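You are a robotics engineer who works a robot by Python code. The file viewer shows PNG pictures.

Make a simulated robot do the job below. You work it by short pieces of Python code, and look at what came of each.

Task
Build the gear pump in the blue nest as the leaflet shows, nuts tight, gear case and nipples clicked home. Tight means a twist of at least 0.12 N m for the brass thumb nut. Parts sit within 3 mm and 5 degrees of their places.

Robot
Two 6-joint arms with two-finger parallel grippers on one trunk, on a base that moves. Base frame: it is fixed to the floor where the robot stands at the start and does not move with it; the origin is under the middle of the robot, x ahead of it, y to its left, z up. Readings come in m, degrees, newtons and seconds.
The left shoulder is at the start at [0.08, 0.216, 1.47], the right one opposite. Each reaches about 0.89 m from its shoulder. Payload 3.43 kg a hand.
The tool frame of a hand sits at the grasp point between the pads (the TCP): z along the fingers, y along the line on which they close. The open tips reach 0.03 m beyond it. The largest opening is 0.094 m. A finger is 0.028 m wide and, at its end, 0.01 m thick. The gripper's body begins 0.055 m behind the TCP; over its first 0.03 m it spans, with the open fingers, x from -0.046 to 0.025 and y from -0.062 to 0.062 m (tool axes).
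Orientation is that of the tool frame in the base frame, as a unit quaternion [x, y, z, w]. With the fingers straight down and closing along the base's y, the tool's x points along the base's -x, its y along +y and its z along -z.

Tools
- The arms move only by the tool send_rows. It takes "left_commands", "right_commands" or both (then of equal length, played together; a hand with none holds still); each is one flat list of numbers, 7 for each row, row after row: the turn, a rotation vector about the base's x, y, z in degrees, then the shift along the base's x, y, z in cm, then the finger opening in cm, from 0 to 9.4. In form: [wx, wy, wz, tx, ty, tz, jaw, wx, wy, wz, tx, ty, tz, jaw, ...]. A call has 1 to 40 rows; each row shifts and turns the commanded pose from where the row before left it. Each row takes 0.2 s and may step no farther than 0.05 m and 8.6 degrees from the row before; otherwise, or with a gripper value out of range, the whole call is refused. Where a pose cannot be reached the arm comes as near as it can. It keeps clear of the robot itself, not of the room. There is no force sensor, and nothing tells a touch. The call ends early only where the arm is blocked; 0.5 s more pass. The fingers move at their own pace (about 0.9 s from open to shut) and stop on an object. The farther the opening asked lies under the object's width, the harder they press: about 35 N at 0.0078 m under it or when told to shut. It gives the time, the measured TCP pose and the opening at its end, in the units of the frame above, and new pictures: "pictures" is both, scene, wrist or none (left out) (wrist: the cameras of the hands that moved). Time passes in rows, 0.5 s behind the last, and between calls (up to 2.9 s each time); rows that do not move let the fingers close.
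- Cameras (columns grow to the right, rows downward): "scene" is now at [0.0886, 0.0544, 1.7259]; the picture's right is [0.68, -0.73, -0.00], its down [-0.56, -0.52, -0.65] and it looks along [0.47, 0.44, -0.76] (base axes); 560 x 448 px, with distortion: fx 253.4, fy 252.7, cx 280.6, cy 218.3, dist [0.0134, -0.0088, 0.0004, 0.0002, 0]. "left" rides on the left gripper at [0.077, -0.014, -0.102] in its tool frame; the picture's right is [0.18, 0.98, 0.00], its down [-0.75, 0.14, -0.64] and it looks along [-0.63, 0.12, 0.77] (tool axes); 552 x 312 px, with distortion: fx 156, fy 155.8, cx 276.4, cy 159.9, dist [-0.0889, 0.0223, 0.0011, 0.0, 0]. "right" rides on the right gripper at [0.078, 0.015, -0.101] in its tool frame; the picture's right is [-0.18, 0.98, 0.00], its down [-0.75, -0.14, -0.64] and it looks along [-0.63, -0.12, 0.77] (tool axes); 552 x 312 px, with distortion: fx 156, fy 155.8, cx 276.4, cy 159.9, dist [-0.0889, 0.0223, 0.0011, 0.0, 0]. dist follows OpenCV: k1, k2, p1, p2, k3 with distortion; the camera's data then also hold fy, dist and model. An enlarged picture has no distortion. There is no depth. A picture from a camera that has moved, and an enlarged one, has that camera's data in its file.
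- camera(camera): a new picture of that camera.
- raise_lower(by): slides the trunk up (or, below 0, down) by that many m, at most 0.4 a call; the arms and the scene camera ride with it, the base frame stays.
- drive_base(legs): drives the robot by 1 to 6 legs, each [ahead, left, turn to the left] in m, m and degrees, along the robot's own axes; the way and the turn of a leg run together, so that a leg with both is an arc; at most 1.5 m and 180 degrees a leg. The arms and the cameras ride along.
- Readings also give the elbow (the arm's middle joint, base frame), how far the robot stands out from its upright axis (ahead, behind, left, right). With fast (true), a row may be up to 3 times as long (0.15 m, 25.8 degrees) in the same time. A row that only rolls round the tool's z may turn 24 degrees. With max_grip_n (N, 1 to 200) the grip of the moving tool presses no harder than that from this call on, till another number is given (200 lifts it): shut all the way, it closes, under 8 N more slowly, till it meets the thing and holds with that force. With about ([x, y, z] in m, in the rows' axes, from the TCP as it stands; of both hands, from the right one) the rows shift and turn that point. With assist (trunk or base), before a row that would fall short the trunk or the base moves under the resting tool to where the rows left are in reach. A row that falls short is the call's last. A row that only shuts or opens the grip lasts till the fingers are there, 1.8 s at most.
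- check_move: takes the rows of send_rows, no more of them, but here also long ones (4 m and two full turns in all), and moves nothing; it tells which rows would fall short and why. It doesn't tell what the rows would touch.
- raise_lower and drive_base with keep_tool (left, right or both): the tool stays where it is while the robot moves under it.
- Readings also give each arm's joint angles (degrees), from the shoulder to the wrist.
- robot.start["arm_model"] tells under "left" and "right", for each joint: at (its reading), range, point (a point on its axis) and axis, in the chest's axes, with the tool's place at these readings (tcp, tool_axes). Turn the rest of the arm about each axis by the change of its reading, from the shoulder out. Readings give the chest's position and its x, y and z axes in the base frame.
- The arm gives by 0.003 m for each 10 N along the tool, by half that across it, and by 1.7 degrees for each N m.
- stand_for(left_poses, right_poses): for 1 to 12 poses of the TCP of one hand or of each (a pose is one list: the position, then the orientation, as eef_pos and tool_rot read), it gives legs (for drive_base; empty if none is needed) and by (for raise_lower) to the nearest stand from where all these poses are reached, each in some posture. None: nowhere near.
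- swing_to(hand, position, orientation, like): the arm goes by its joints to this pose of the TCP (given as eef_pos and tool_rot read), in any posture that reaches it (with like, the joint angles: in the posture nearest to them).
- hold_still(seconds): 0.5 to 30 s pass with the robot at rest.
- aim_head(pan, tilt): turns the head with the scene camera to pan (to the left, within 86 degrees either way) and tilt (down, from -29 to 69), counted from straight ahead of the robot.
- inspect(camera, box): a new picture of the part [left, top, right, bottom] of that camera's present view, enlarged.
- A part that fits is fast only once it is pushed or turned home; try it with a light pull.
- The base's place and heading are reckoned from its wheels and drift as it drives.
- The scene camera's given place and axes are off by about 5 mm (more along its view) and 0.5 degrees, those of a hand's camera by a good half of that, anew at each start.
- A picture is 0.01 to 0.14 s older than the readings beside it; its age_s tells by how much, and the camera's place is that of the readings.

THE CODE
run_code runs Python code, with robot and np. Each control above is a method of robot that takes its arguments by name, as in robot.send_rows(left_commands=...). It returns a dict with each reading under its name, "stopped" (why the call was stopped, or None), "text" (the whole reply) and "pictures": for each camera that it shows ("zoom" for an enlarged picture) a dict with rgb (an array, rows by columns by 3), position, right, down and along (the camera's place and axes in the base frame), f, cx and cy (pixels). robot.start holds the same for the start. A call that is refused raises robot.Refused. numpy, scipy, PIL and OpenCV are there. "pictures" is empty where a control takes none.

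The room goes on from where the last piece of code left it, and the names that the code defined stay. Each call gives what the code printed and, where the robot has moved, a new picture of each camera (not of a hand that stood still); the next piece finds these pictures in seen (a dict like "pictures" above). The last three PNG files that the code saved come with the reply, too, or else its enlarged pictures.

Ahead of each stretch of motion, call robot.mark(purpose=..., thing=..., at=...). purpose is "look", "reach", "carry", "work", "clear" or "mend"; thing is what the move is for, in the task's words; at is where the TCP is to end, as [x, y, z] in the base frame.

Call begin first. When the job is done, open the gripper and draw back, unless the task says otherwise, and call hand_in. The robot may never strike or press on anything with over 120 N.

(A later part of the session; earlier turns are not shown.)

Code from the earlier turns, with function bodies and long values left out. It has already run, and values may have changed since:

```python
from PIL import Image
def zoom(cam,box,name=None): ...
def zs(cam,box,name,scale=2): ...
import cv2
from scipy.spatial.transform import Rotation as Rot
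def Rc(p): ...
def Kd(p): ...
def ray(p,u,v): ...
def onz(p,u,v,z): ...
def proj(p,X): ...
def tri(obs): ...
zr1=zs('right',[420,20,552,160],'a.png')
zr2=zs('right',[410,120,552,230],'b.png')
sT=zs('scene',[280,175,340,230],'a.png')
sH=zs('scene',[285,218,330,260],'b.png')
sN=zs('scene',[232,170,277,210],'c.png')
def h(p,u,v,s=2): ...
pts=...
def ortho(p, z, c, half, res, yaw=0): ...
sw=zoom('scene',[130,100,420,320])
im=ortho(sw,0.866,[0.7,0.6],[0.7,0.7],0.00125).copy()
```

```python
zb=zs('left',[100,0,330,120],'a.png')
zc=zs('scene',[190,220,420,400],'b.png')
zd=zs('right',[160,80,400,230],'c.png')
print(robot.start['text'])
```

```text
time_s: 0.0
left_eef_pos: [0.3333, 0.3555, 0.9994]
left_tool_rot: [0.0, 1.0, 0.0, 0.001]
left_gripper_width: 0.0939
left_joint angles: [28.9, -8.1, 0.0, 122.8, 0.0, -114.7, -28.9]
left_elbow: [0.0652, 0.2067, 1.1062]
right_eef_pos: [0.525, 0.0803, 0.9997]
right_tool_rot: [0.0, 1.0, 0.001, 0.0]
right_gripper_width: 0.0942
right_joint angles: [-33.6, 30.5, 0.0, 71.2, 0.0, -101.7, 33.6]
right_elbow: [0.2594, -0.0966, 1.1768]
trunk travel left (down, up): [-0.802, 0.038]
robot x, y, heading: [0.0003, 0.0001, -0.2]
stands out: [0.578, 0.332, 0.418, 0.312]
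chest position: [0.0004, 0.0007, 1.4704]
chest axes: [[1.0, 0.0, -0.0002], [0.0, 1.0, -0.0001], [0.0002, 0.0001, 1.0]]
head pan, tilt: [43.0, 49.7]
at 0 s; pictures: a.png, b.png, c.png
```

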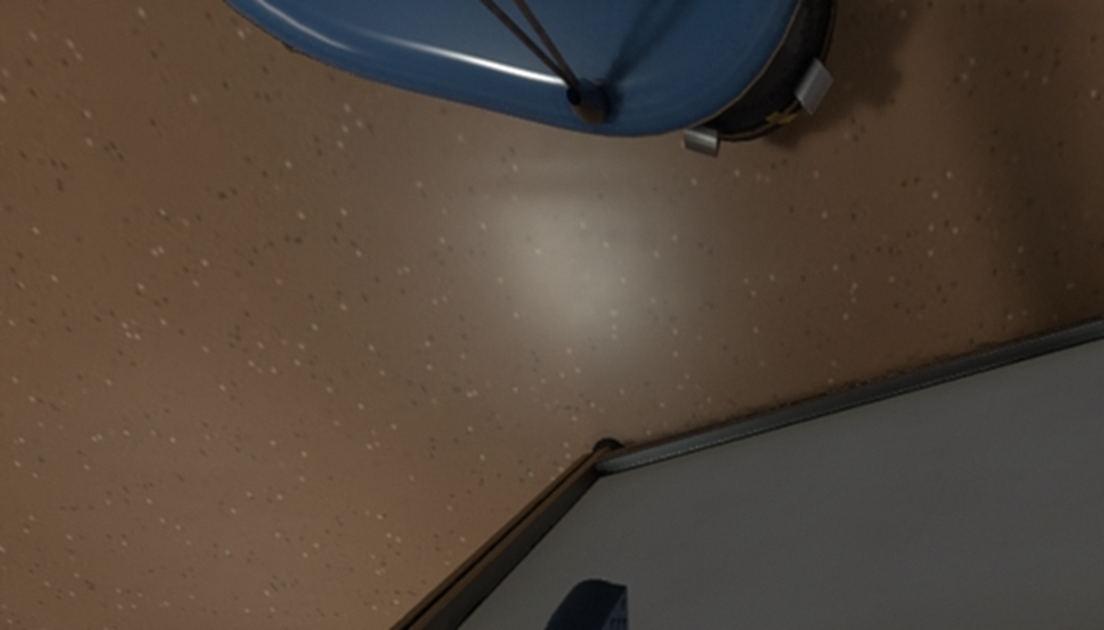

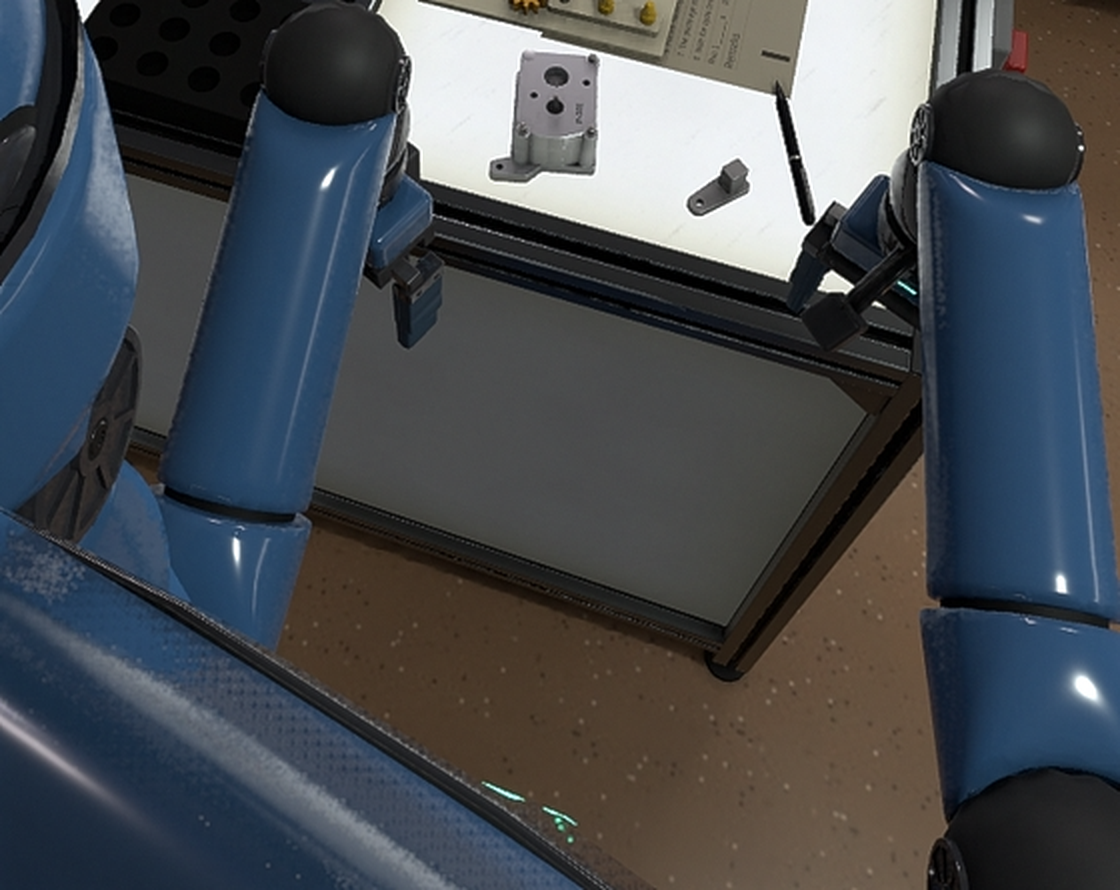

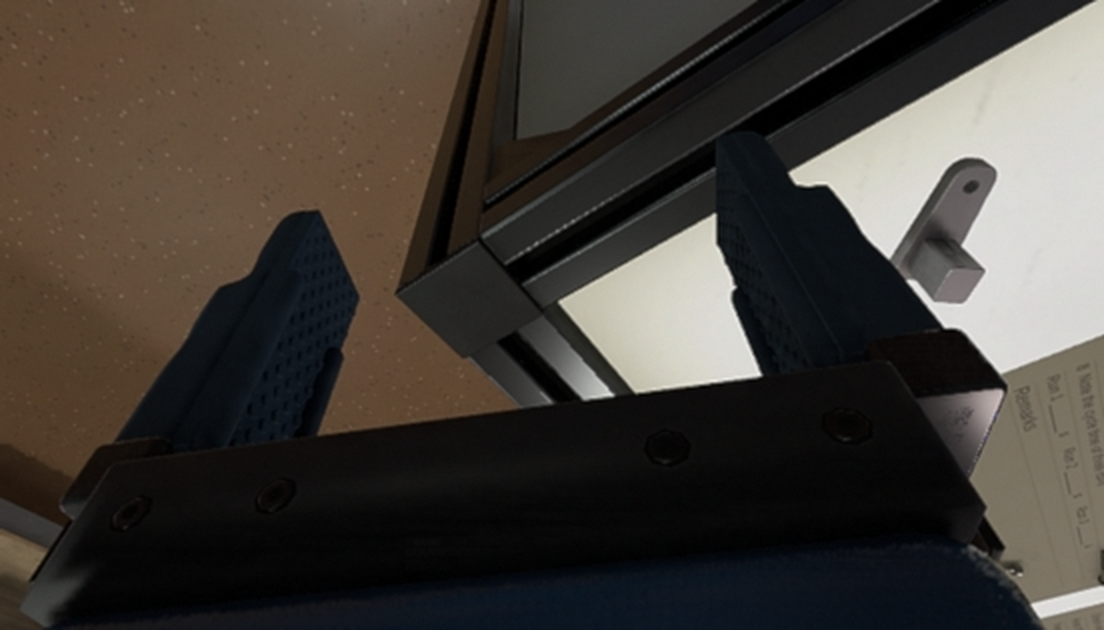

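```python
TH=np.radians(24.7)
def uvw(X): return np.array([X[0]*np.cos(TH)+X[1]*np.sin(TH),-X[0]*np.sin(TH)+X[1]*np.cos(TH),X[2]])
for z in (0.08,0.15,0.25):
    print(z,[onz(*h(zb,*uv),z)[:2] for uv in [(300,55),(460,105),(640,137),(705,155),(770,135),(830,80)]])
X,e=tri([h(zb,607,445),h(zc,722,668)]);print('foot',X,uvw(X),e)
for uv in [(398,292),(480,238),(940,0),(560,302),(1100,0)]:
    print(uv,uvw(onz(*h(zd,*uv),0.866)))
for uv in [(420,182),(790,280),(420,215),(800,320)]:
    print(uv,uvw(onz(*h(zc,*uv),0.866)))
for k,o in pts.items():
    X,e=tri(o); print(k,uvw(X))
print(uvw(onz(*h(sN,540,400),0.90)))
```

```text
0.08 [array([ 0.2375, -0.2389]), array([ 0.2455, -0.0834]), array([0.2353, 0.1045]), array([0.2368, 0.1747]), array([0.2077, 0.2432]), array([0.1546, 0.3002])]
0.15 [array([ 0.2387, -0.1993]), array([ 0.2461, -0.0545]), array([0.2367, 0.1206]), array([0.238 , 0.1859]), array([0.2109, 0.2497]), array([0.1614, 0.3029])]
0.25 [array([ 0.2404, -0.1428]), array([ 0.247 , -0.0132]), array([0.2385, 0.1435]), array([0.2397, 0.202 ]), array([0.2155, 0.2591]), array([0.1712, 0.3067])]
foot [0.576  0.0455 0.0391] [ 0.5423 -0.1994  0.0391] [0.006247268111853142, 0.00624726811185299]
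(398, 292) [ 0.5455 -0.2529  0.866 ]
(480, 238) [ 0.545  -0.2031  0.866 ]
(940, 0) [ 0.5628 -0.0162  0.866 ]
(560, 302) [ 0.5944 -0.1939  0.866 ]
(1100, 0) [0.5944 0.0286 0.866 ]
(420, 182) [0.6056 0.197  0.866 ]
(790, 280) [ 0.6117 -0.0998  0.866 ]
(420, 215) [0.5768 0.1871 0.866 ]
(800, 320) [ 0.581  -0.1115  0.866 ]
lughole [0.6222 0.138  0.8819]
holeL [0.6728 0.1264 0.9203]
holeR [0.7016 0.0902 0.9169]
bore [0.6978 0.1144 0.9191]
stubbase [0.6672 0.1075 0.92  ]
stubtop [0.6676 0.1076 0.9349]
pinNL [0.6354 0.1252 0.928 ]
pinNR [0.6549 0.0758 0.9232]
pinFR [0.7266 0.0914 0.9227]
brassgear [0.807  0.1668 0.8861]
steelgear [1.0058 0.0698 0.8808]
nut1 [0.9881 0.2044 0.8867]
nut2 [1.0559 0.0725 0.8829]
bush [1.0177 0.2444 0.8809]
shaft [0.8143 0.1357 0.8945]
redhNL [0.8702 0.1626 0.8852]
redhNR [0.8581 0.1119 0.8832]
redhFR [0.9276 0.0866 0.8818]
studN [0.8667 0.1148 0.9043]
studF [0.9359 0.1373 0.9042]
gaskFL [1.0348 0.1676 0.8725]
gaskNR [0.9838 0.1172 0.8718]
nip1 [0.8161 0.0984 0.9003]
nip2 [0.8197 0.0603 0.8984]
trayFR [1.0851 0.0383 0.8627]
[0.908  0.4135 0.9   ]
at 0 s; pictures: none, as the robot has not moved
```

```python
L1,L2,LT=0.3643,0.3197,0.205
def planar(r,dz):  # dz = shoulder z - wrist z ; returns J2,J4,J2+J4
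    d=np.hypot(r,dz)
    if d>L1+L2: return None
    a=np.degrees(np.arccos((L1**2+d*d-L2**2)/(2*L1*d))); b=np.degrees(np.arccos((L2**2+d*d-L1**2)/(2*L2*d)))
    line=np.degrees(np.arctan2(r,dz))
    j2=line-a-5.85; s=line+b+6.66
    return j2,s-j2,s,d
T={'housing':(0.683,0.11,0.92),'bush':(1.018,0.244,0.902),'shaft':(0.814,0.136,0.912),'bg':(0.807,0.167,0.902),'sg':(1.006,0.07,0.902),'red':(0.9,0.125,0.902),'gask':(1.01,0.142,0.902),'cover':(0.85,0.235,0.902),'nut1':(0.988,0.204,0.902),'nut2':(1.056,0.072,0.902),'nip':(0.818,0.06,0.915),'nest':(0.908,0.413,0.99)}
def zrange(su,sv,t,up):
    r=np.hypot(t[0]-su,t[1]-sv); ok=[]
    for zs_ in np.arange(1.1,1.51,0.005):
        g=True
        for z in (t[2],t[2]+up):
            q=planar(r,zs_-z-LT)
            if q is None or q[3]>0.676 or q[2]>114: g=False
        if g: ok.append(zs_)
    return (round(r,3),round(min(ok),3),round(max(ok),3)) if ok else (round(r,3),None)
for su,sv in [(0.40,0.0),(0.40,0.07),(0.40,0.15),(0.415,0.03)]:
    print(su,sv)
    for k,t in T.items(): print('   ',k,zrange(su,sv,t,0.06))
```

```text
0.4 0.0
    housing (np.float64(0.304), np.float64(1.455), np.float64(1.505))
    bush (np.float64(0.664), np.float64(1.135), np.float64(1.23))
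    shaft (np.float64(0.436), np.float64(1.425), np.float64(1.505))
    bg (np.float64(0.44), np.float64(1.415), np.float64(1.505))
    sg (np.float64(0.61), np.float64(1.275), np.float64(1.395))
    red (np.float64(0.515), np.float64(1.37), np.float64(1.505))
    gask (np.float64(0.626), np.float64(1.245), np.float64(1.36))
    cover (np.float64(0.508), np.float64(1.375), np.float64(1.505))
    nut1 (np.float64(0.622), np.float64(1.255), np.float64(1.37))
    nut2 (np.float64(0.66), np.float64(1.155), np.float64(1.25))
    nip (np.float64(0.422), np.float64(1.43), np.float64(1.505))
    nest (np.float64(0.655), np.float64(1.265), np.float64(1.36))
0.4 0.07
    housing (np.float64(0.286), np.float64(1.455), np.float64(1.505))
    bush (np.float64(0.642), np.float64(1.215), np.float64(1.315))
    shaft (np.float64(0.419), np.float64(1.43), np.float64(1.505))
    bg (np.float64(0.418), np.float64(1.42), np.float64(1.505))
    sg (np.float64(0.606), np.float64(1.28), np.float64(1.405))
    red (np.float64(0.503), np.float64(1.38), np.float64(1.505))
    gask (np.float64(0.614), np.float64(1.265), np.float64(1.385))
    cover (np.float64(0.479), np.float64(1.395), np.float64(1.505))
    nut1 (np.float64(0.603), np.float64(1.285), np.float64(1.41))
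    nut2 (np.float64(0.656), np.float64(1.17), np.float64(1.27))
    nip (np.float64(0.418), np.float64(1.435), np.float64(1.505))
    nest (np.float64(0.613), np.float64(1.355), np.float64(1.48))
0.4 0.15
    housing (np.float64(0.286), np.float64(1.455), np.float64(1.505))
    bush (np.float64(0.625), np.float64(1.25), np.float64(1.36))
    shaft (np.float64(0.414), np.float64(1.43), np.float64(1.505))
    bg (np.float64(0.407), np.float64(1.425), np.float64(1.505))
    sg (np.float64(0.611), np.float64(1.27), np.float64(1.395))
    red (np.float64(0.501), np.float64(1.38), np.float64(1.505))
    gask (np.float64(0.61), np.float64(1.275), np.float64(1.395))
    cover (np.float64(0.458), np.float64(1.405), np.float64(1.505))
    nut1 (np.float64(0.59), np.float64(1.3), np.float64(1.435))
    nut2 (np.float64(0.661), np.float64(1.155), np.float64(1.25))
    nip (np.float64(0.428), np.float64(1.43), np.float64(1.505))
    nest (np.float64(0.572), np.float64(1.41), np.float64(1.505))
0.415 0.03
    housing (np.float64(0.28), np.float64(1.455), np.float64(1.505))
    bush (np.float64(0.64), np.float64(1.22), np.float64(1.325))
    shaft (np.float64(0.413), np.float64(1.43), np.float64(1.505))
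    bg (np.float64(0.415), np.float64(1.42), np.float64(1.505))
    sg (np.float64(0.592), np.float64(1.3), np.float64(1.43))
    red (np.float64(0.494), np.float64(1.385), np.float64(1.505))
    gask (np.float64(0.605), np.float64(1.28), np.float64(1.405))
    cover (np.float64(0.481), np.float64(1.395), np.float64(1.505))
    nut1 (np.float64(0.599), np.float64(1.29), np.float64(1.42))
    nut2 (np.float64(0.642), np.float64(1.21), np.float64(1.315))
    nip (np.float64(0.404), np.float64(1.44), np.float64(1.505))
    nest (np.float64(0.624), np.float64(1.34), np.float64(1.45))
at 0 s; pictures: none, as the robot has not moved
```

```python
zb2=zs('left',[200,10,552,200],'a.png')
zl2=zs('scene',[135,105,250,260],'b.png')
for z in (0.03,0.06,0.1):
    print(z,[uvw(onz(*h(zb,*uv),z))[:2] for uv in [(625,452),(860,385),(1100,318)]],[uvw(onz(*h(zc,*uv),z))[:2] for uv in [(705,652),(500,572),(310,510)]])
```

```text
0.03 [array([ 0.5529, -0.1787]), array([0.5531, 0.1724]), array([0.5548, 0.4929])] [array([ 0.5618, -0.1801]), array([0.5717, 0.0883]), array([0.567 , 0.3505])]
0.06 [array([ 0.5479, -0.168 ]), array([0.548 , 0.1732]), array([0.5497, 0.4848])] [array([ 0.5537, -0.1767]), array([0.5635, 0.0869]), array([0.5588, 0.3446])]
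0.1 [array([ 0.5412, -0.1538]), array([0.5413, 0.1743]), array([0.5429, 0.4739])] [array([ 0.5429, -0.1721]), array([0.5524, 0.0851]), array([0.5478, 0.3366])]
at 0 s; pictures: a.png, b.png
```

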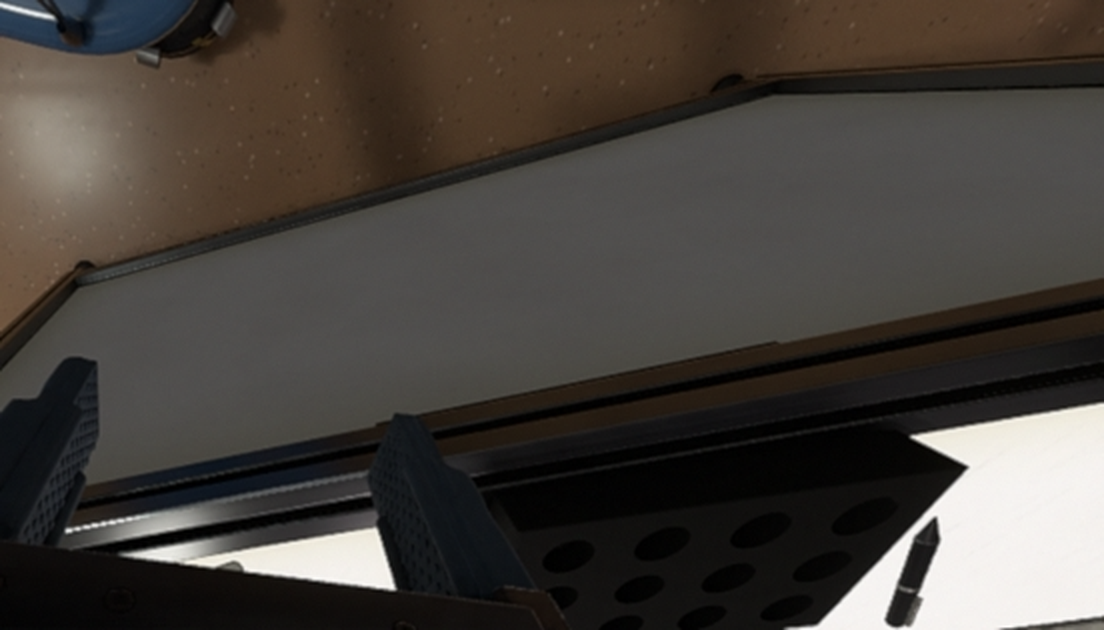

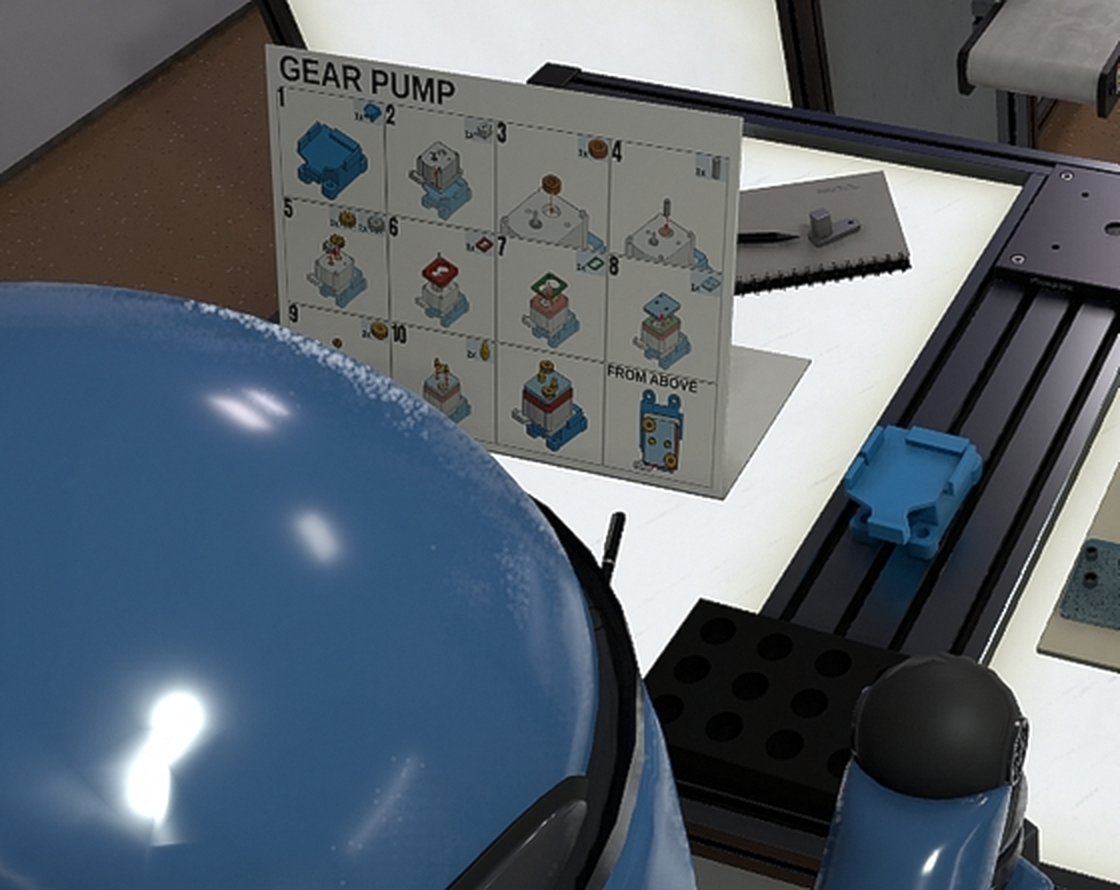

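```python
X,e=tri([h(zl2,700,600),h(zb2,966,466)]);print('box',uvw(X),e)
B=onz(*h(zl2,724,498),0.867);print('leaf bottom',uvw(B))
for z in (1.1,1.15,1.2): print(uvw(onz(*h(zl2,742,118),z)))
def xyz(U): return np.array([U[0]*np.cos(TH)-U[1]*np.sin(TH),U[0]*np.sin(TH)+U[1]*np.cos(TH),U[2]])
assert X[2]<0.95
th=np.radians(59.8); d=xyz([0.10,0.225,0])[:2]
M=np.array([[np.sin(th),-(1-np.cos(th))],[1-np.cos(th),np.sin(th)]])/th
al=np.linalg.solve(M,d); print(al,d)
robot.mark(purpose='reach',thing='pump housing',at=[0.575,0.385,0.92])
r=robot.drive_base(legs=[[float(al[0]),float(al[1]),59.8]])
print(r['text'])
```

```text
box [0.6342 0.4917 0.9418] [0.05430624247178014, 0.054306242471780314]
leaf bottom [0.8662 0.5694 0.867 ]
[1.0678 0.6091 1.1   ]
[0.9908 0.5614 1.15  ]
[0.9137 0.5138 1.2   ]
[0.1256 0.2251] [-0.0032  0.2462]
time_s: 3.3
left_eef_pos: [-0.1431, 0.7169, 1.0005]
left_tool_rot: [-0.498, 0.867, 0.002, -0.001]
left_gripper_width: 0.0939
left_joint angles: [28.9, -8.1, 0.0, 122.7, 0.0, -114.6, -28.9]
left_elbow: [-0.1522, 0.4144, 1.1066]
right_eef_pos: [0.1922, 0.7419, 1.0005]
right_tool_rot: [-0.498, 0.867, 0.0, 0.0]
right_gripper_width: 0.0942
right_joint angles: [-33.6, 30.5, 0.0, 71.3, 0.0, -101.8, 33.6]
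right_elbow: [0.2105, 0.4256, 1.1778]
trunk travel left (down, up): [-0.802, 0.038]
robot x, y, heading: [-0.0036, 0.2503, 59.7]
stands out: [0.578, 0.38, 0.416, 0.363]
chest position: [-0.0031, 0.2492, 1.4697]
chest axes: [[0.5048, 0.8632, 0.0], [-0.8632, 0.5048, 0.0012], [0.0011, -0.0006, 1.0]]
head pan, tilt: [43.0, 49.7]
at 3 s; pictures: scene, right, left
```

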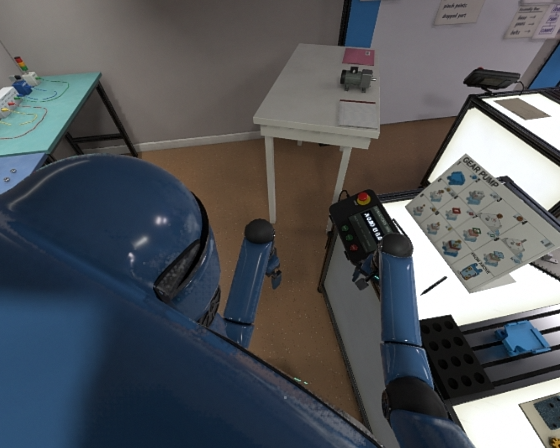

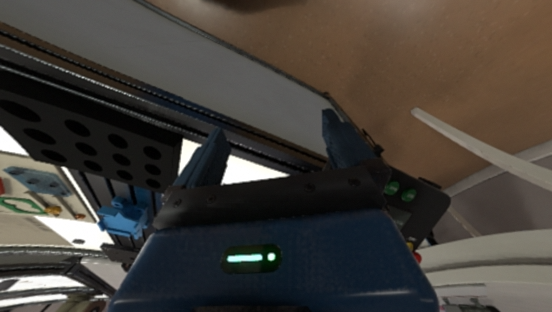

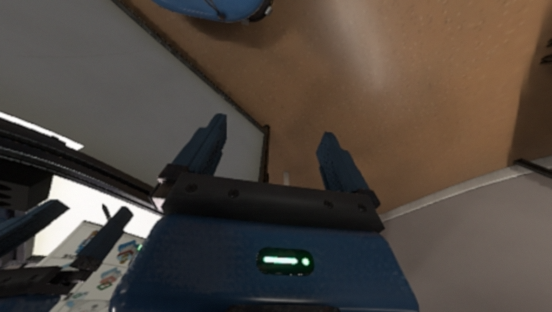

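```python
p_s1=seen['scene']; p_r1=seen['right']; p_l1=seen['left']
za=zs('scene',[310,170,470,300],'a.png')
zb3=zs('left',[100,0,330,120],'b.png')
zr3=zs('right',[0,60,260,260],'c.png')
```

```text
at 3 s; pictures: a.png, b.png, c.png
```

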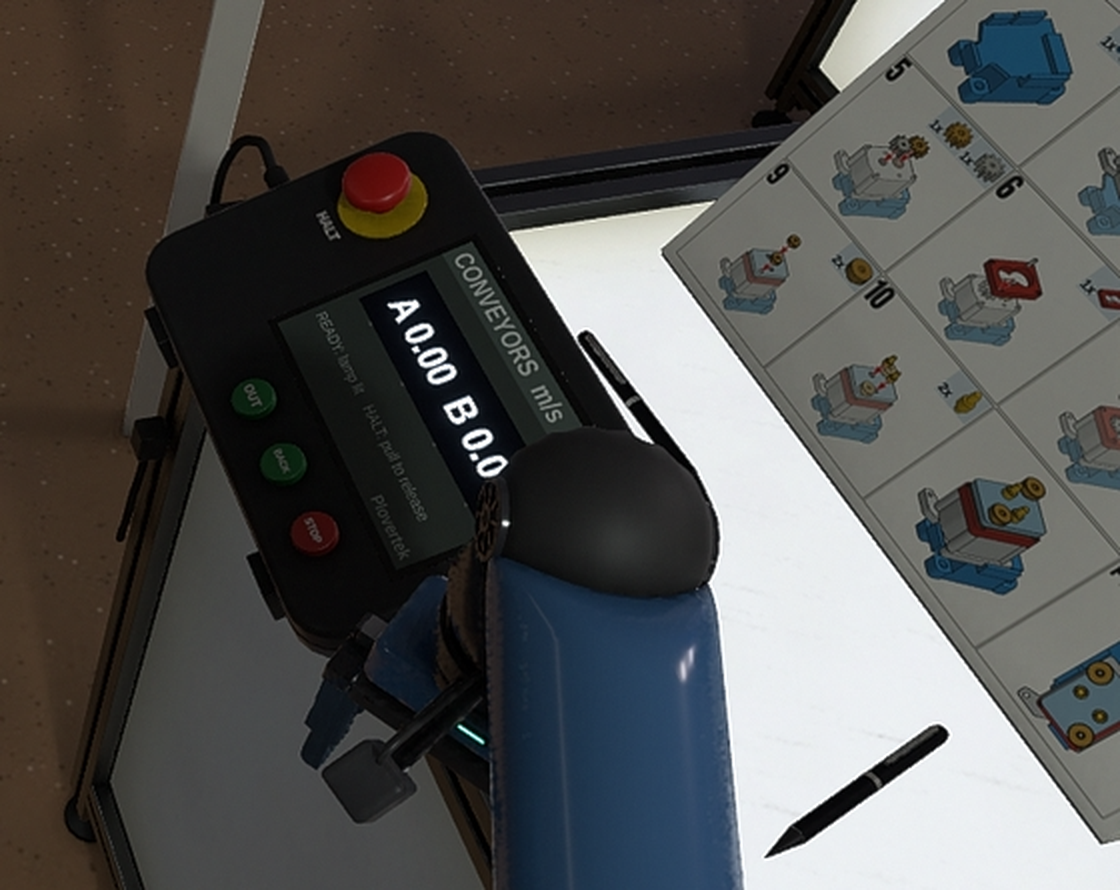

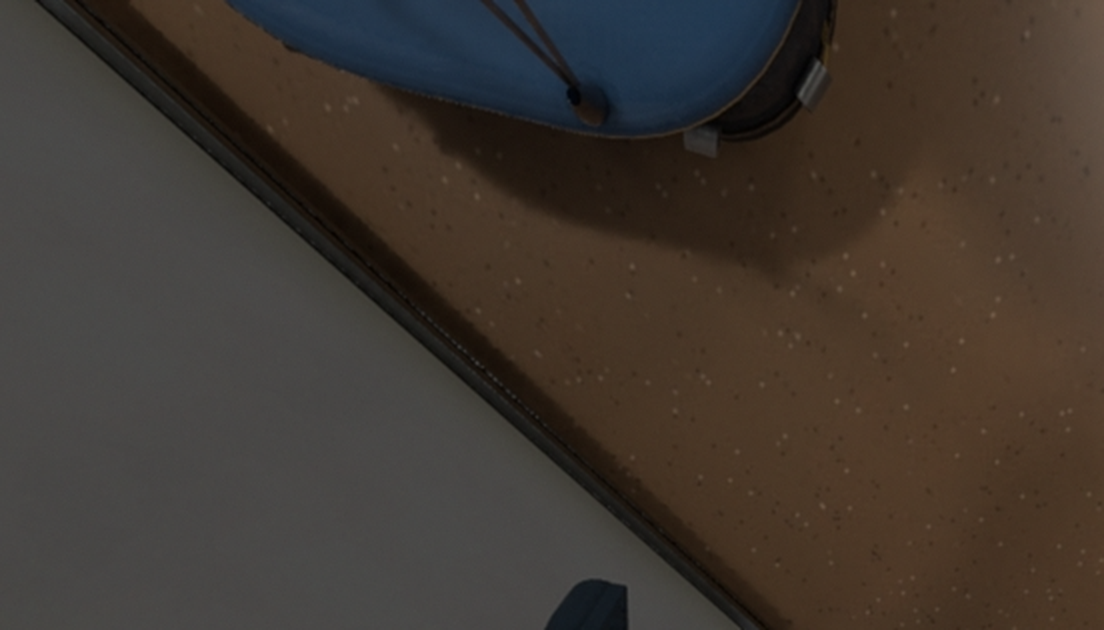

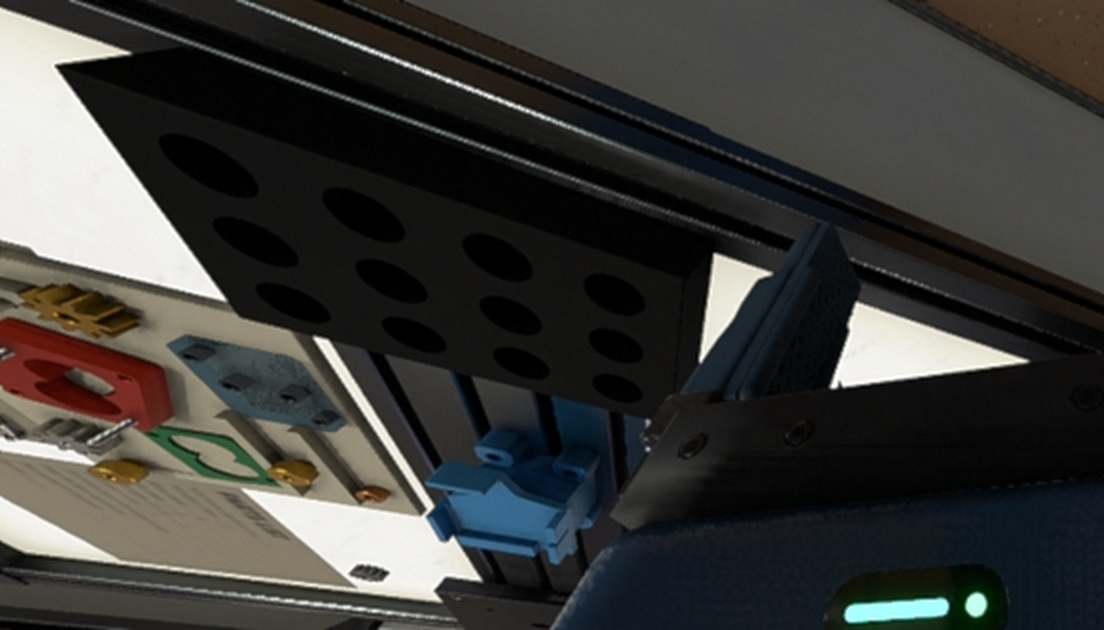

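```python
for z in (0.9,0.95,1.0):
    print(z,[uvw(onz(*h(za,*uv),z))[:2] for uv in [(310,645),(315,533),(283,463),(253,398),(378,183)]])
print([uvw(tri([h(za,*a),(p_r1,*b)])[0]) for a,b in [((283,463),(392,188)),((253,398),(408,196))]])
for z in (0.06,0.1):
    print(z,[uvw(onz(*h(zb3,*uv),z))[:2] for uv in [(75,0),(400,293),(765,629)]])
zs1=zs('scene',[400,290,560,448],'a.png')
print('hand',uvw(r['right_eef_pos']),'base',uvw(r['chest position']))
```

```text
0.9 [array([0.5031, 0.7352]), array([0.5341, 0.8027]), array([0.5349, 0.8527]), array([0.5356, 0.9022]), array([0.6858, 1.0583])]
0.95 [array([0.4812, 0.7102]), array([0.5103, 0.7736]), array([0.5111, 0.8206]), array([0.5117, 0.8671]), array([0.6528, 1.0138])]
1.0 [array([0.4593, 0.6852]), array([0.4865, 0.7445]), array([0.4873, 0.7885]), array([0.4879, 0.832 ]), array([0.6199, 0.9692])]
[array([0.518 , 0.8336, 0.9294]), array([0.5184, 0.8791, 0.9326])]
0.06 [array([ 0.5573, -0.0141]), array([0.5634, 0.3175]), array([0.5841, 0.9345])]
0.1 [array([0.5402, 0.0116]), array([0.5461, 0.3304]), array([0.566 , 0.9237])]
hand [0.4846 0.5937 1.0005] base [0.1013 0.2277 1.4697]
at 3 s; pictures: a.png
```

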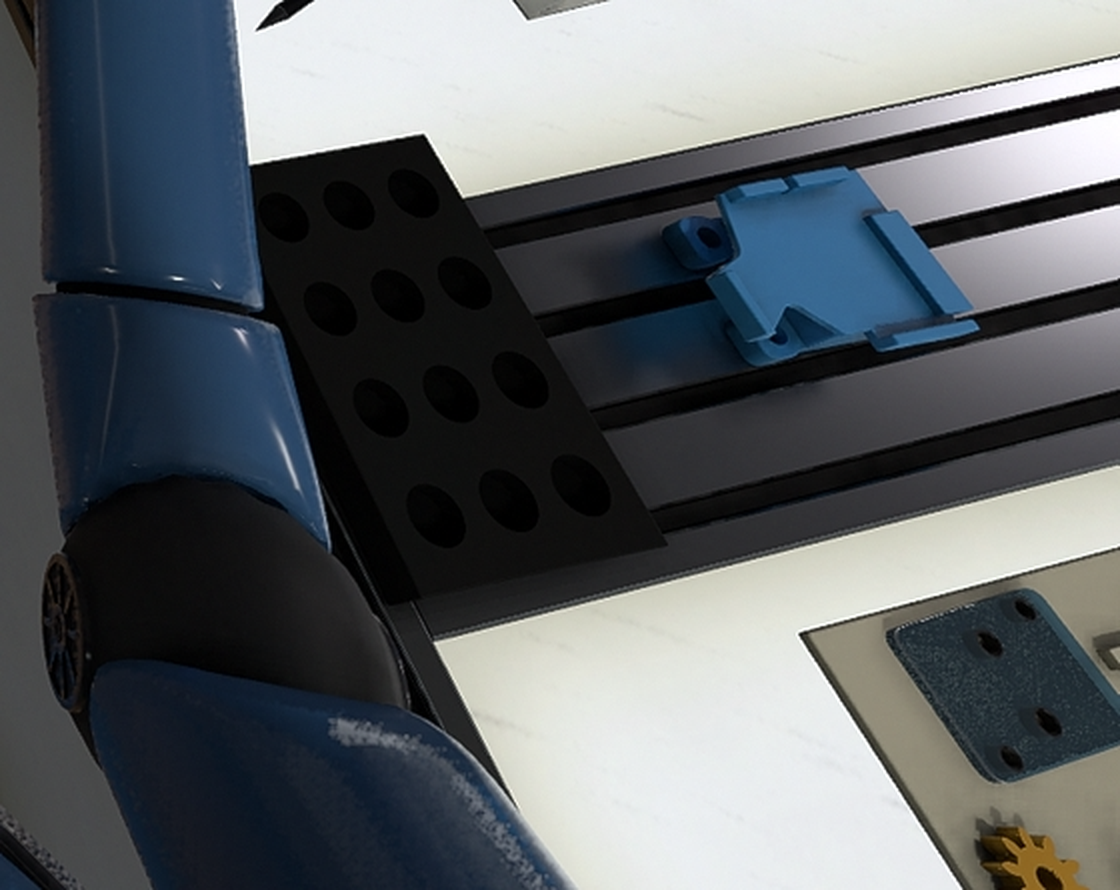

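```python
X,e=tri([h(zs1,666,545),h(zr3,241,316)]);print('box',uvw(X),e)
assert X[2]<0.94
robot.mark(purpose='reach',thing='pump housing',at=[0.575,0.385,0.92])
r=robot.drive_base(legs=[[0.078,-0.055,0]])
print(r['text'])
robot.mark(purpose='look',thing='nest and kit tray',at=[float(x) for x in r['right_eef_pos']])
r=robot.aim_head(pan=-30,tilt=55)
print(r['text'])
```

```text
box [0.6916 0.292  0.9376] [0.008329521614022487, 0.008329521614022327]
time_s: 5.3
left_eef_pos: [-0.0551, 0.759, 0.9982]
left_tool_rot: [-0.498, 0.867, 0.001, -0.001]
left_gripper_width: 0.0939
left_joint angles: [28.9, -8.1, 0.0, 122.7, 0.0, -114.6, -28.9]
left_elbow: [-0.0645, 0.454, 1.1028]
right_eef_pos: [0.2784, 0.7857, 0.9992]
right_tool_rot: [-0.497, 0.868, 0.0, -0.001]
right_gripper_width: 0.0942
right_joint angles: [-33.6, 30.5, 0.0, 71.3, 0.0, -101.8, 33.6]
right_elbow: [0.2999, 0.467, 1.1766]
trunk travel left (down, up): [-0.802, 0.038]
robot x, y, heading: [0.0823, 0.2927, 59.8]
stands out: [0.579, 0.405, 0.417, 0.357]
chest position: [0.0824, 0.2914, 1.4697]
chest axes: [[0.5053, 0.8629, -0.0008], [-0.8629, 0.5053, 0.0005], [0.0008, 0.0005, 1.0]]
head pan, tilt: [43.0, 49.7]
time_s: 7.1
left_eef_pos: [-0.0557, 0.7588, 0.9986]
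left_tool_rot: [-0.498, 0.867, 0.001, 0.0]
left_gripper_width: 0.0939
left_joint angles: [28.9, -8.1, 0.0, 122.7, 0.0, -114.6, -28.9]
left_elbow: [-0.0645, 0.454, 1.1028]
right_eef_pos: [0.2789, 0.7846, 0.9996]
right_tool_rot: [-0.498, 0.867, 0.0, 0.0]
right_gripper_width: 0.0942
right_joint angles: [-33.6, 30.5, 0.0, 71.3, 0.0, -101.8, 33.6]
right_elbow: [0.2967, 0.4657, 1.1762]
trunk travel left (down, up): [-0.802, 0.038]
robot x, y, heading: [0.082, 0.2926, 59.9]
stands out: [0.578, 0.405, 0.418, 0.356]
chest position: [0.0824, 0.2912, 1.4694]
chest axes: [[0.5052, 0.863, -0.0003], [-0.863, 0.5052, 0.0], [0.0001, 0.0002, 1.0]]
head pan, tilt: [-30.0, 55.0]
at 7 s; pictures: scene, right, left
```

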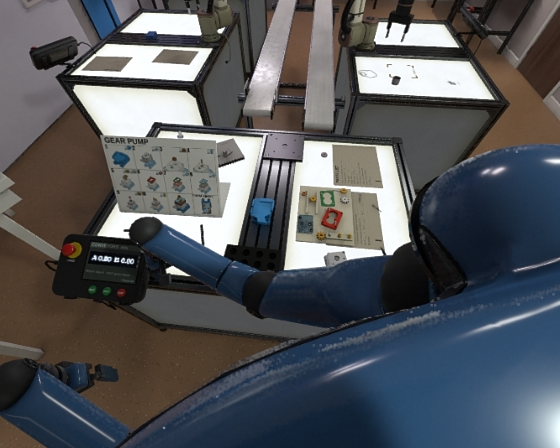

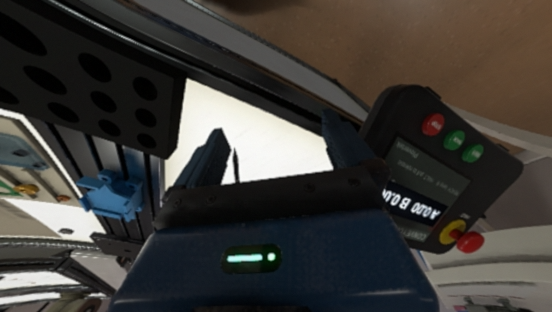

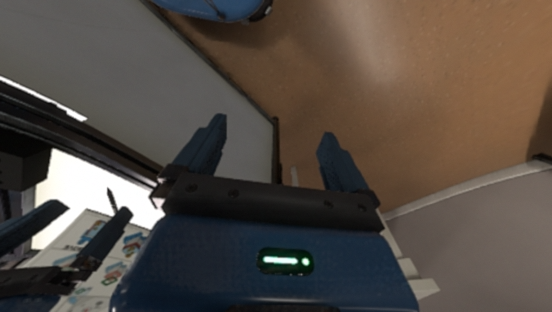

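```python
st=r
def toolR(rd,hand='right'): return Rot.from_quat(rd[hand+'_tool_rot']).as_matrix()
for rd,p in [(robot.start,robot.start['pictures']['right']),(st,seen['right'])]:
    R=toolR(rd); print(rd['right_eef_pos'],rd['right_tool_rot'],R.T@(p['position']-np.array(rd['right_eef_pos'])),(R.T@Rc(p)).T.ravel())
print(st['right_joint angles'],seen['right']['position'],seen['right']['right'])
sT2=zs('scene',[292,180,360,250],'a.png')
sN2=zs('scene',[240,192,285,230],'b.png')
sL2=zs('scene',[98,128,228,222],'c.png')
```

```text
[0.525, 0.0803, 0.9997] [0.0, 1.0, 0.001, 0.0] [ 0.0769  0.0128 -0.1005] [-0.1836  0.983   0.0018 -0.7542 -0.1396 -0.6417 -0.6305 -0.1192  0.767 ]
[0.2789, 0.7846, 0.9996] [-0.498, 0.867, 0.0, 0.0] [ 0.0785  0.0145 -0.1003] [-0.1863  0.9825  0.0002 -0.7537 -0.1428 -0.6415 -0.6302 -0.1197  0.7672]
[-33.6, 30.5, 0.0, 71.3, 0.0, -101.8, 33.6] [0.2268 0.7241 1.0999] [-0.7548  0.656  -0.0002]
at 7 s; pictures: a.png, b.png, c.png
```

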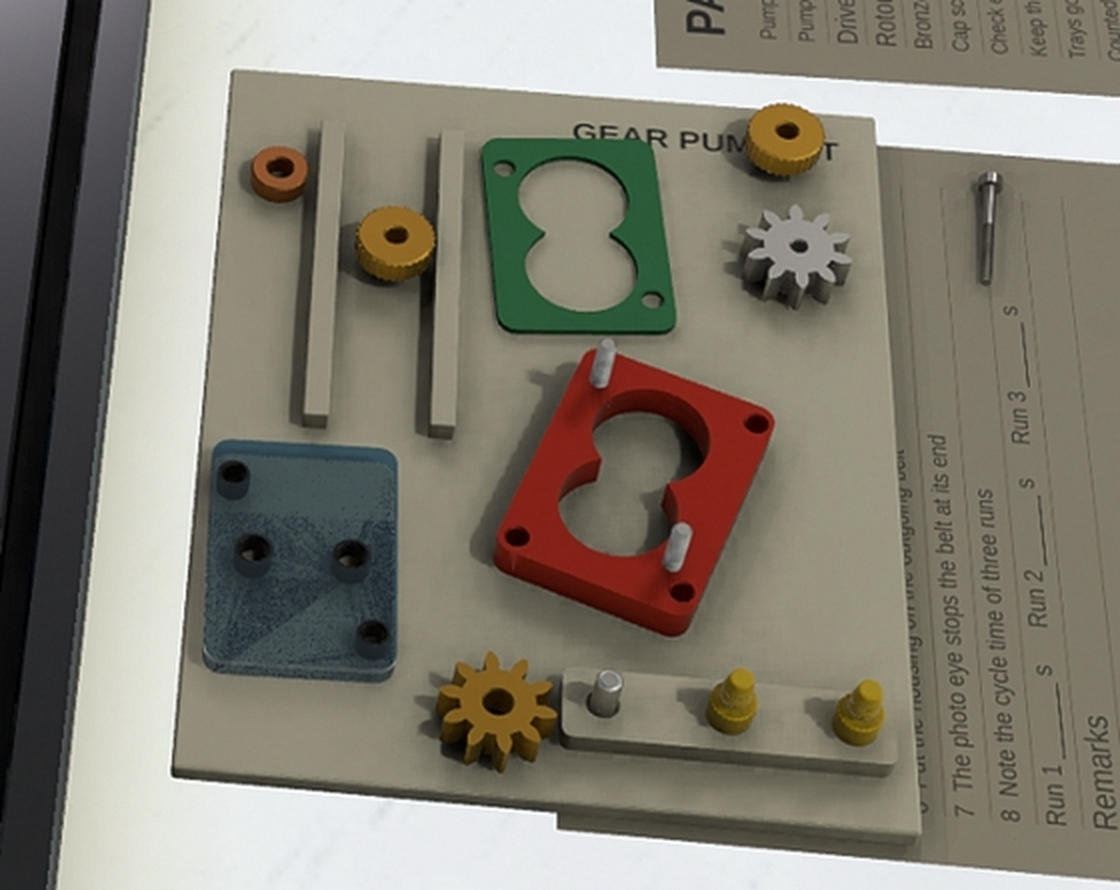

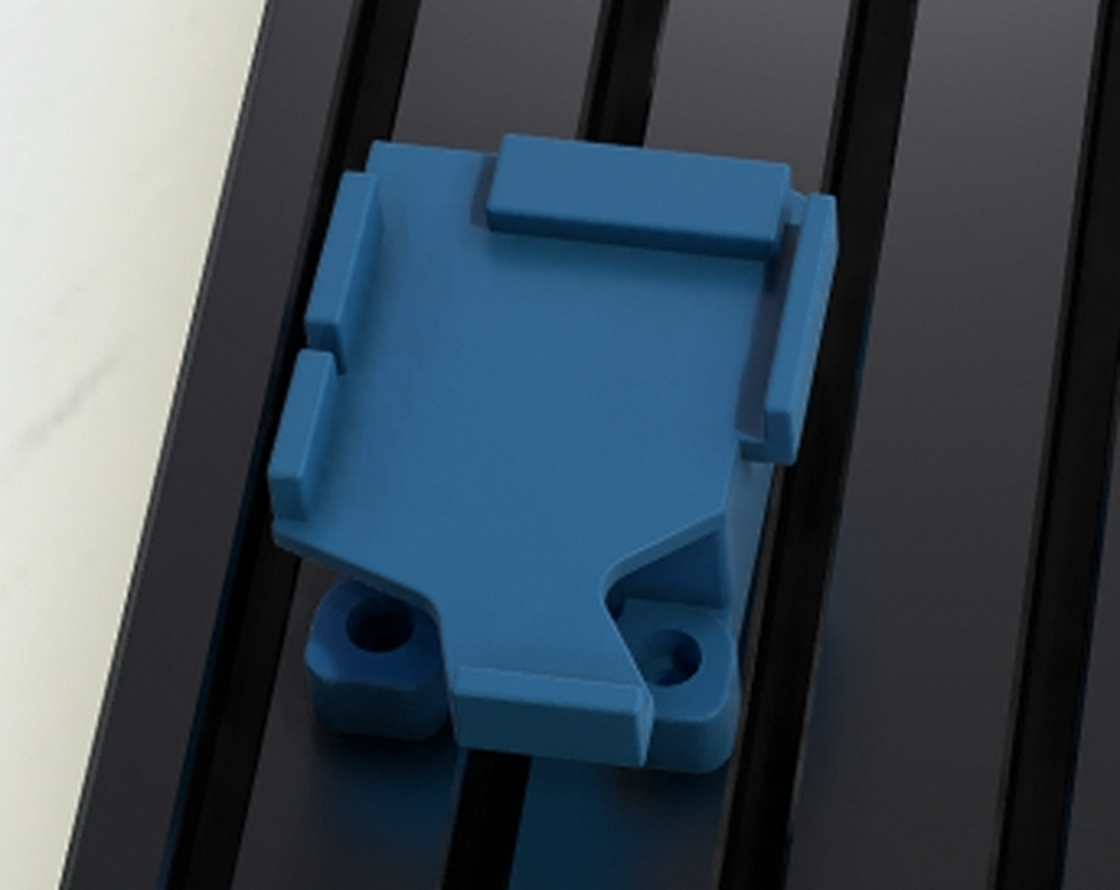

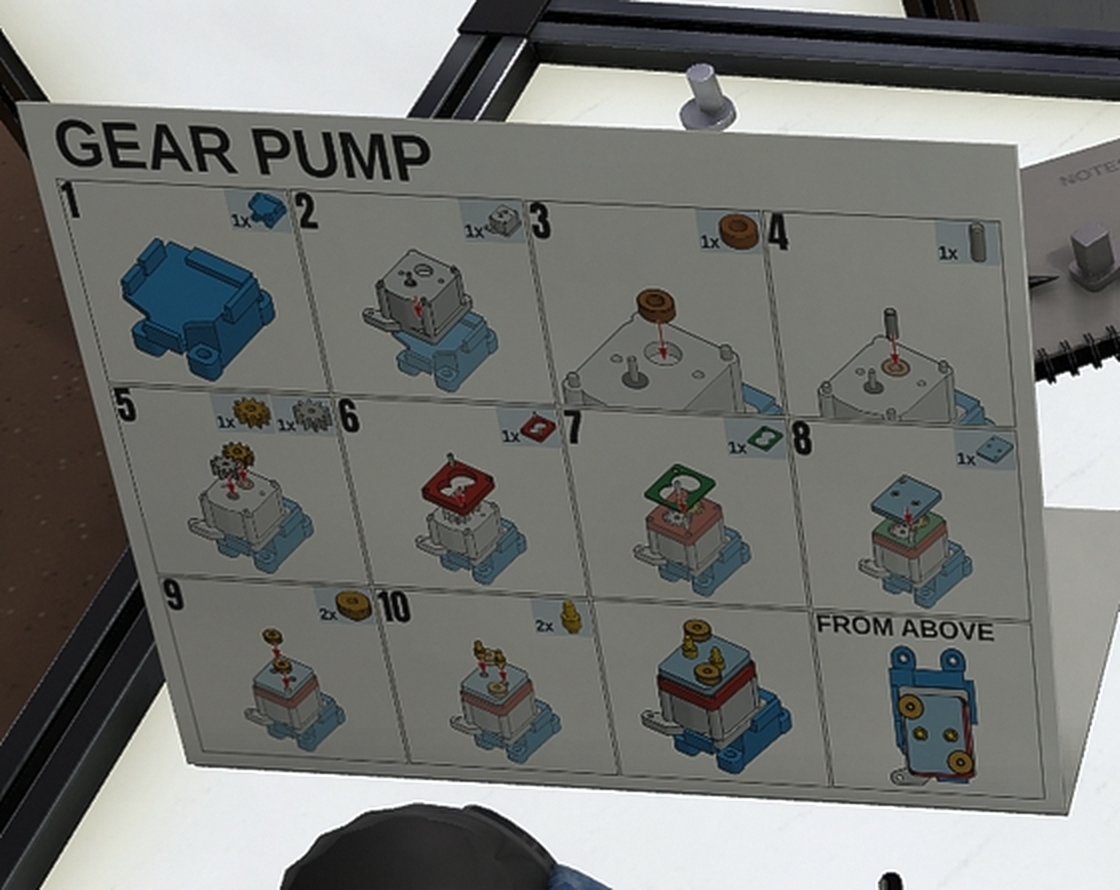

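```python
def zg(cam,box,name,scale=2,gamma=0.55):
    p=zoom(cam,box)
    a=(255*(p['rgb']/255.)**gamma).astype(np.uint8)
    im=Image.fromarray(a); im=im.resize((im.width*scale,im.height*scale),Image.LANCZOS); im.save(name)
    return p
f1=zg('right',[165,120,270,192],'a.png')
f2=zg('right',[290,102,400,180],'b.png')
rN2=zg('right',[70,162,160,230],'c.png',gamma=0.8)
for p in (f1,f2,rN2): print(p['f'],p['cx'],p['cy'],p['along'],p['rgb'].shape)
```

```text
648.4 532.3 174.9 [ 0.4209  0.4841 -0.7672] (315, 552, 3)
591.2 0.5 234.4 [ 0.4209  0.4841 -0.7672] (315, 552, 3)
660.2 1013.2 -8.4 [ 0.4209  0.4841 -0.7672] (315, 552, 3)
at 7 s; pictures: a.png, b.png, c.png
```

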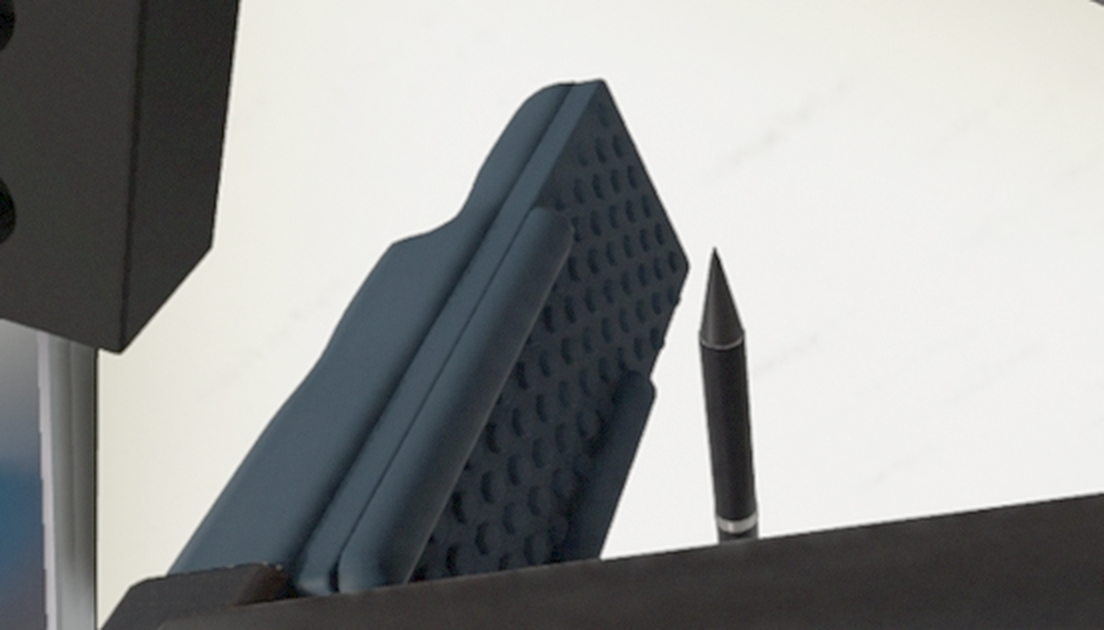

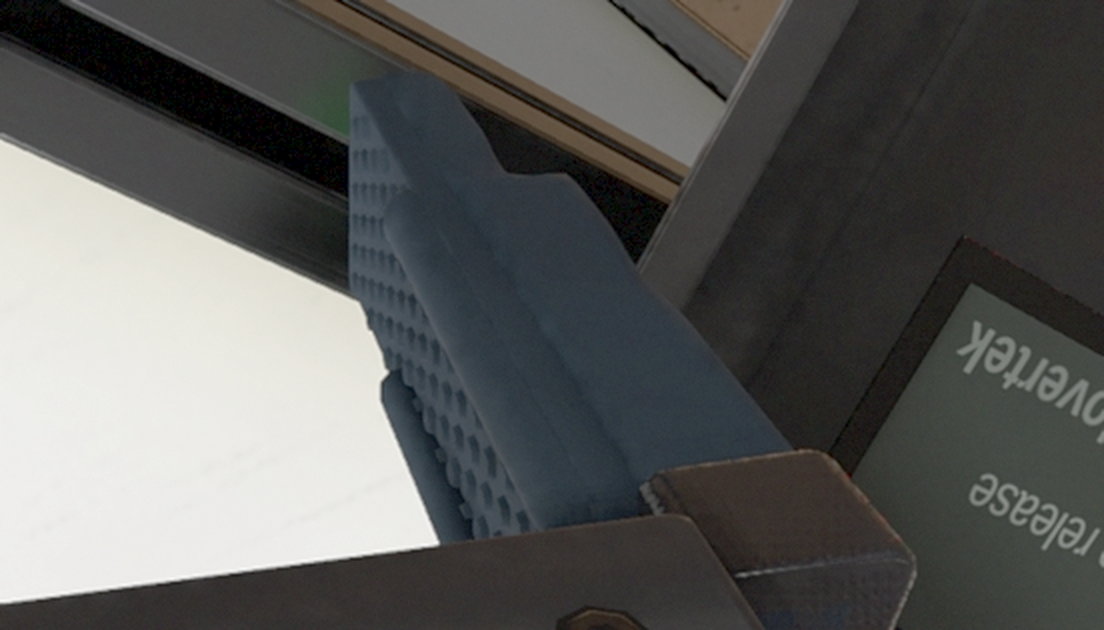

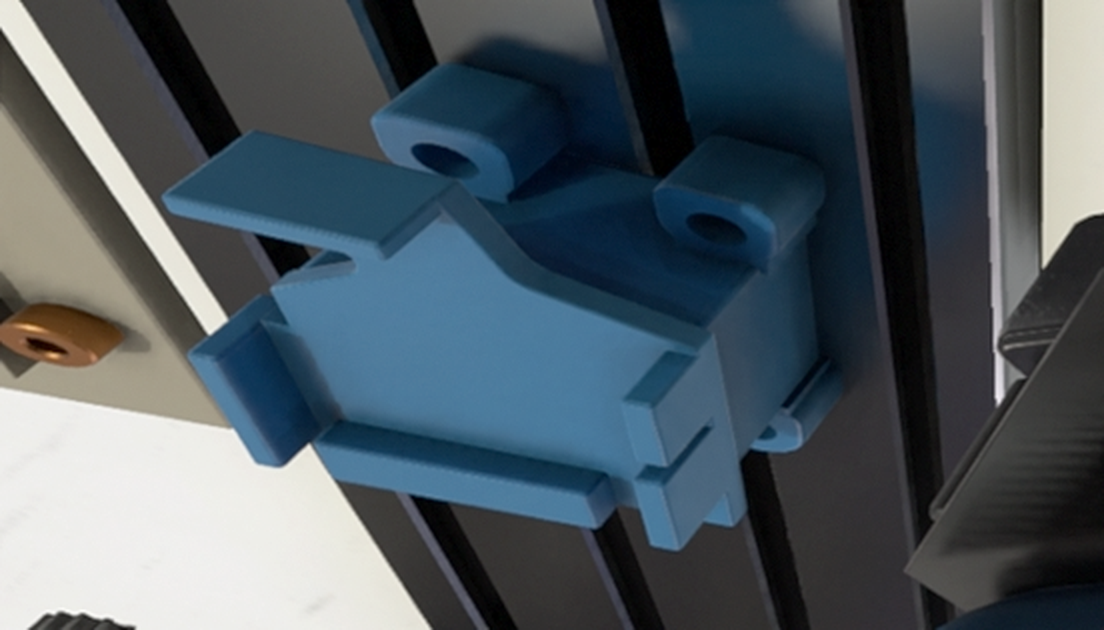

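```python
# nominal mount (mean of readings)
cm0=np.array([0.0777,0.0145,-0.1007])
Rm0=np.array([[-0.185,0.9827,0.0],[-0.754,-0.142,-0.6415],[-0.6303,-0.1188,0.7672]]).T
U,S,Vt=np.linalg.svd(Rm0); Rm0=U@Vt
def incam(p,cm=None,Rm=None):
    cm=cm0 if cm is None else cm; Rm=Rm0 if Rm is None else Rm
    q=dict(p); q['position']=cm; q['right'],q['down'],q['along']=Rm.T; return q
def onplane(p,u,v,ax,val):
    o,r_=ray(p,u,v); return o+r_*(val-o[ax])/r_[ax]
for p,uvs,y in [(f1,[(603,80),(689,265),(556,212),(650,385)],-0.0471),(f2,[(351,84),(352,295),(387,215),(381,388)],0.0471)]:
    for uv in uvs:
        print(onplane(*h(incam(p),*uv),1,y), onplane(*h(incam(p),*uv),2,0.03))
```

```text
[ 0.0206 -0.0471  0.0256] [ 0.0186 -0.0492  0.03  ]
[-0.0046 -0.0471  0.0257] [-0.0074 -0.0492  0.03  ]
[ 0.0176 -0.0471  0.0045] [ 0.003  -0.0621  0.03  ]
[-0.0056 -0.0471  0.005 ] [-0.0253 -0.0617  0.03  ]
[0.012  0.0471 0.0453] [0.0189 0.0437 0.03  ]
[-0.019   0.0471  0.0445] [-0.0094  0.0438  0.03  ]
[0.0035 0.0471 0.0264] [0.0014 0.048  0.03  ]
[-0.023   0.0471  0.0274] [-0.0251  0.0478  0.03  ]
at 7 s; pictures: none, as the robot has not moved
```

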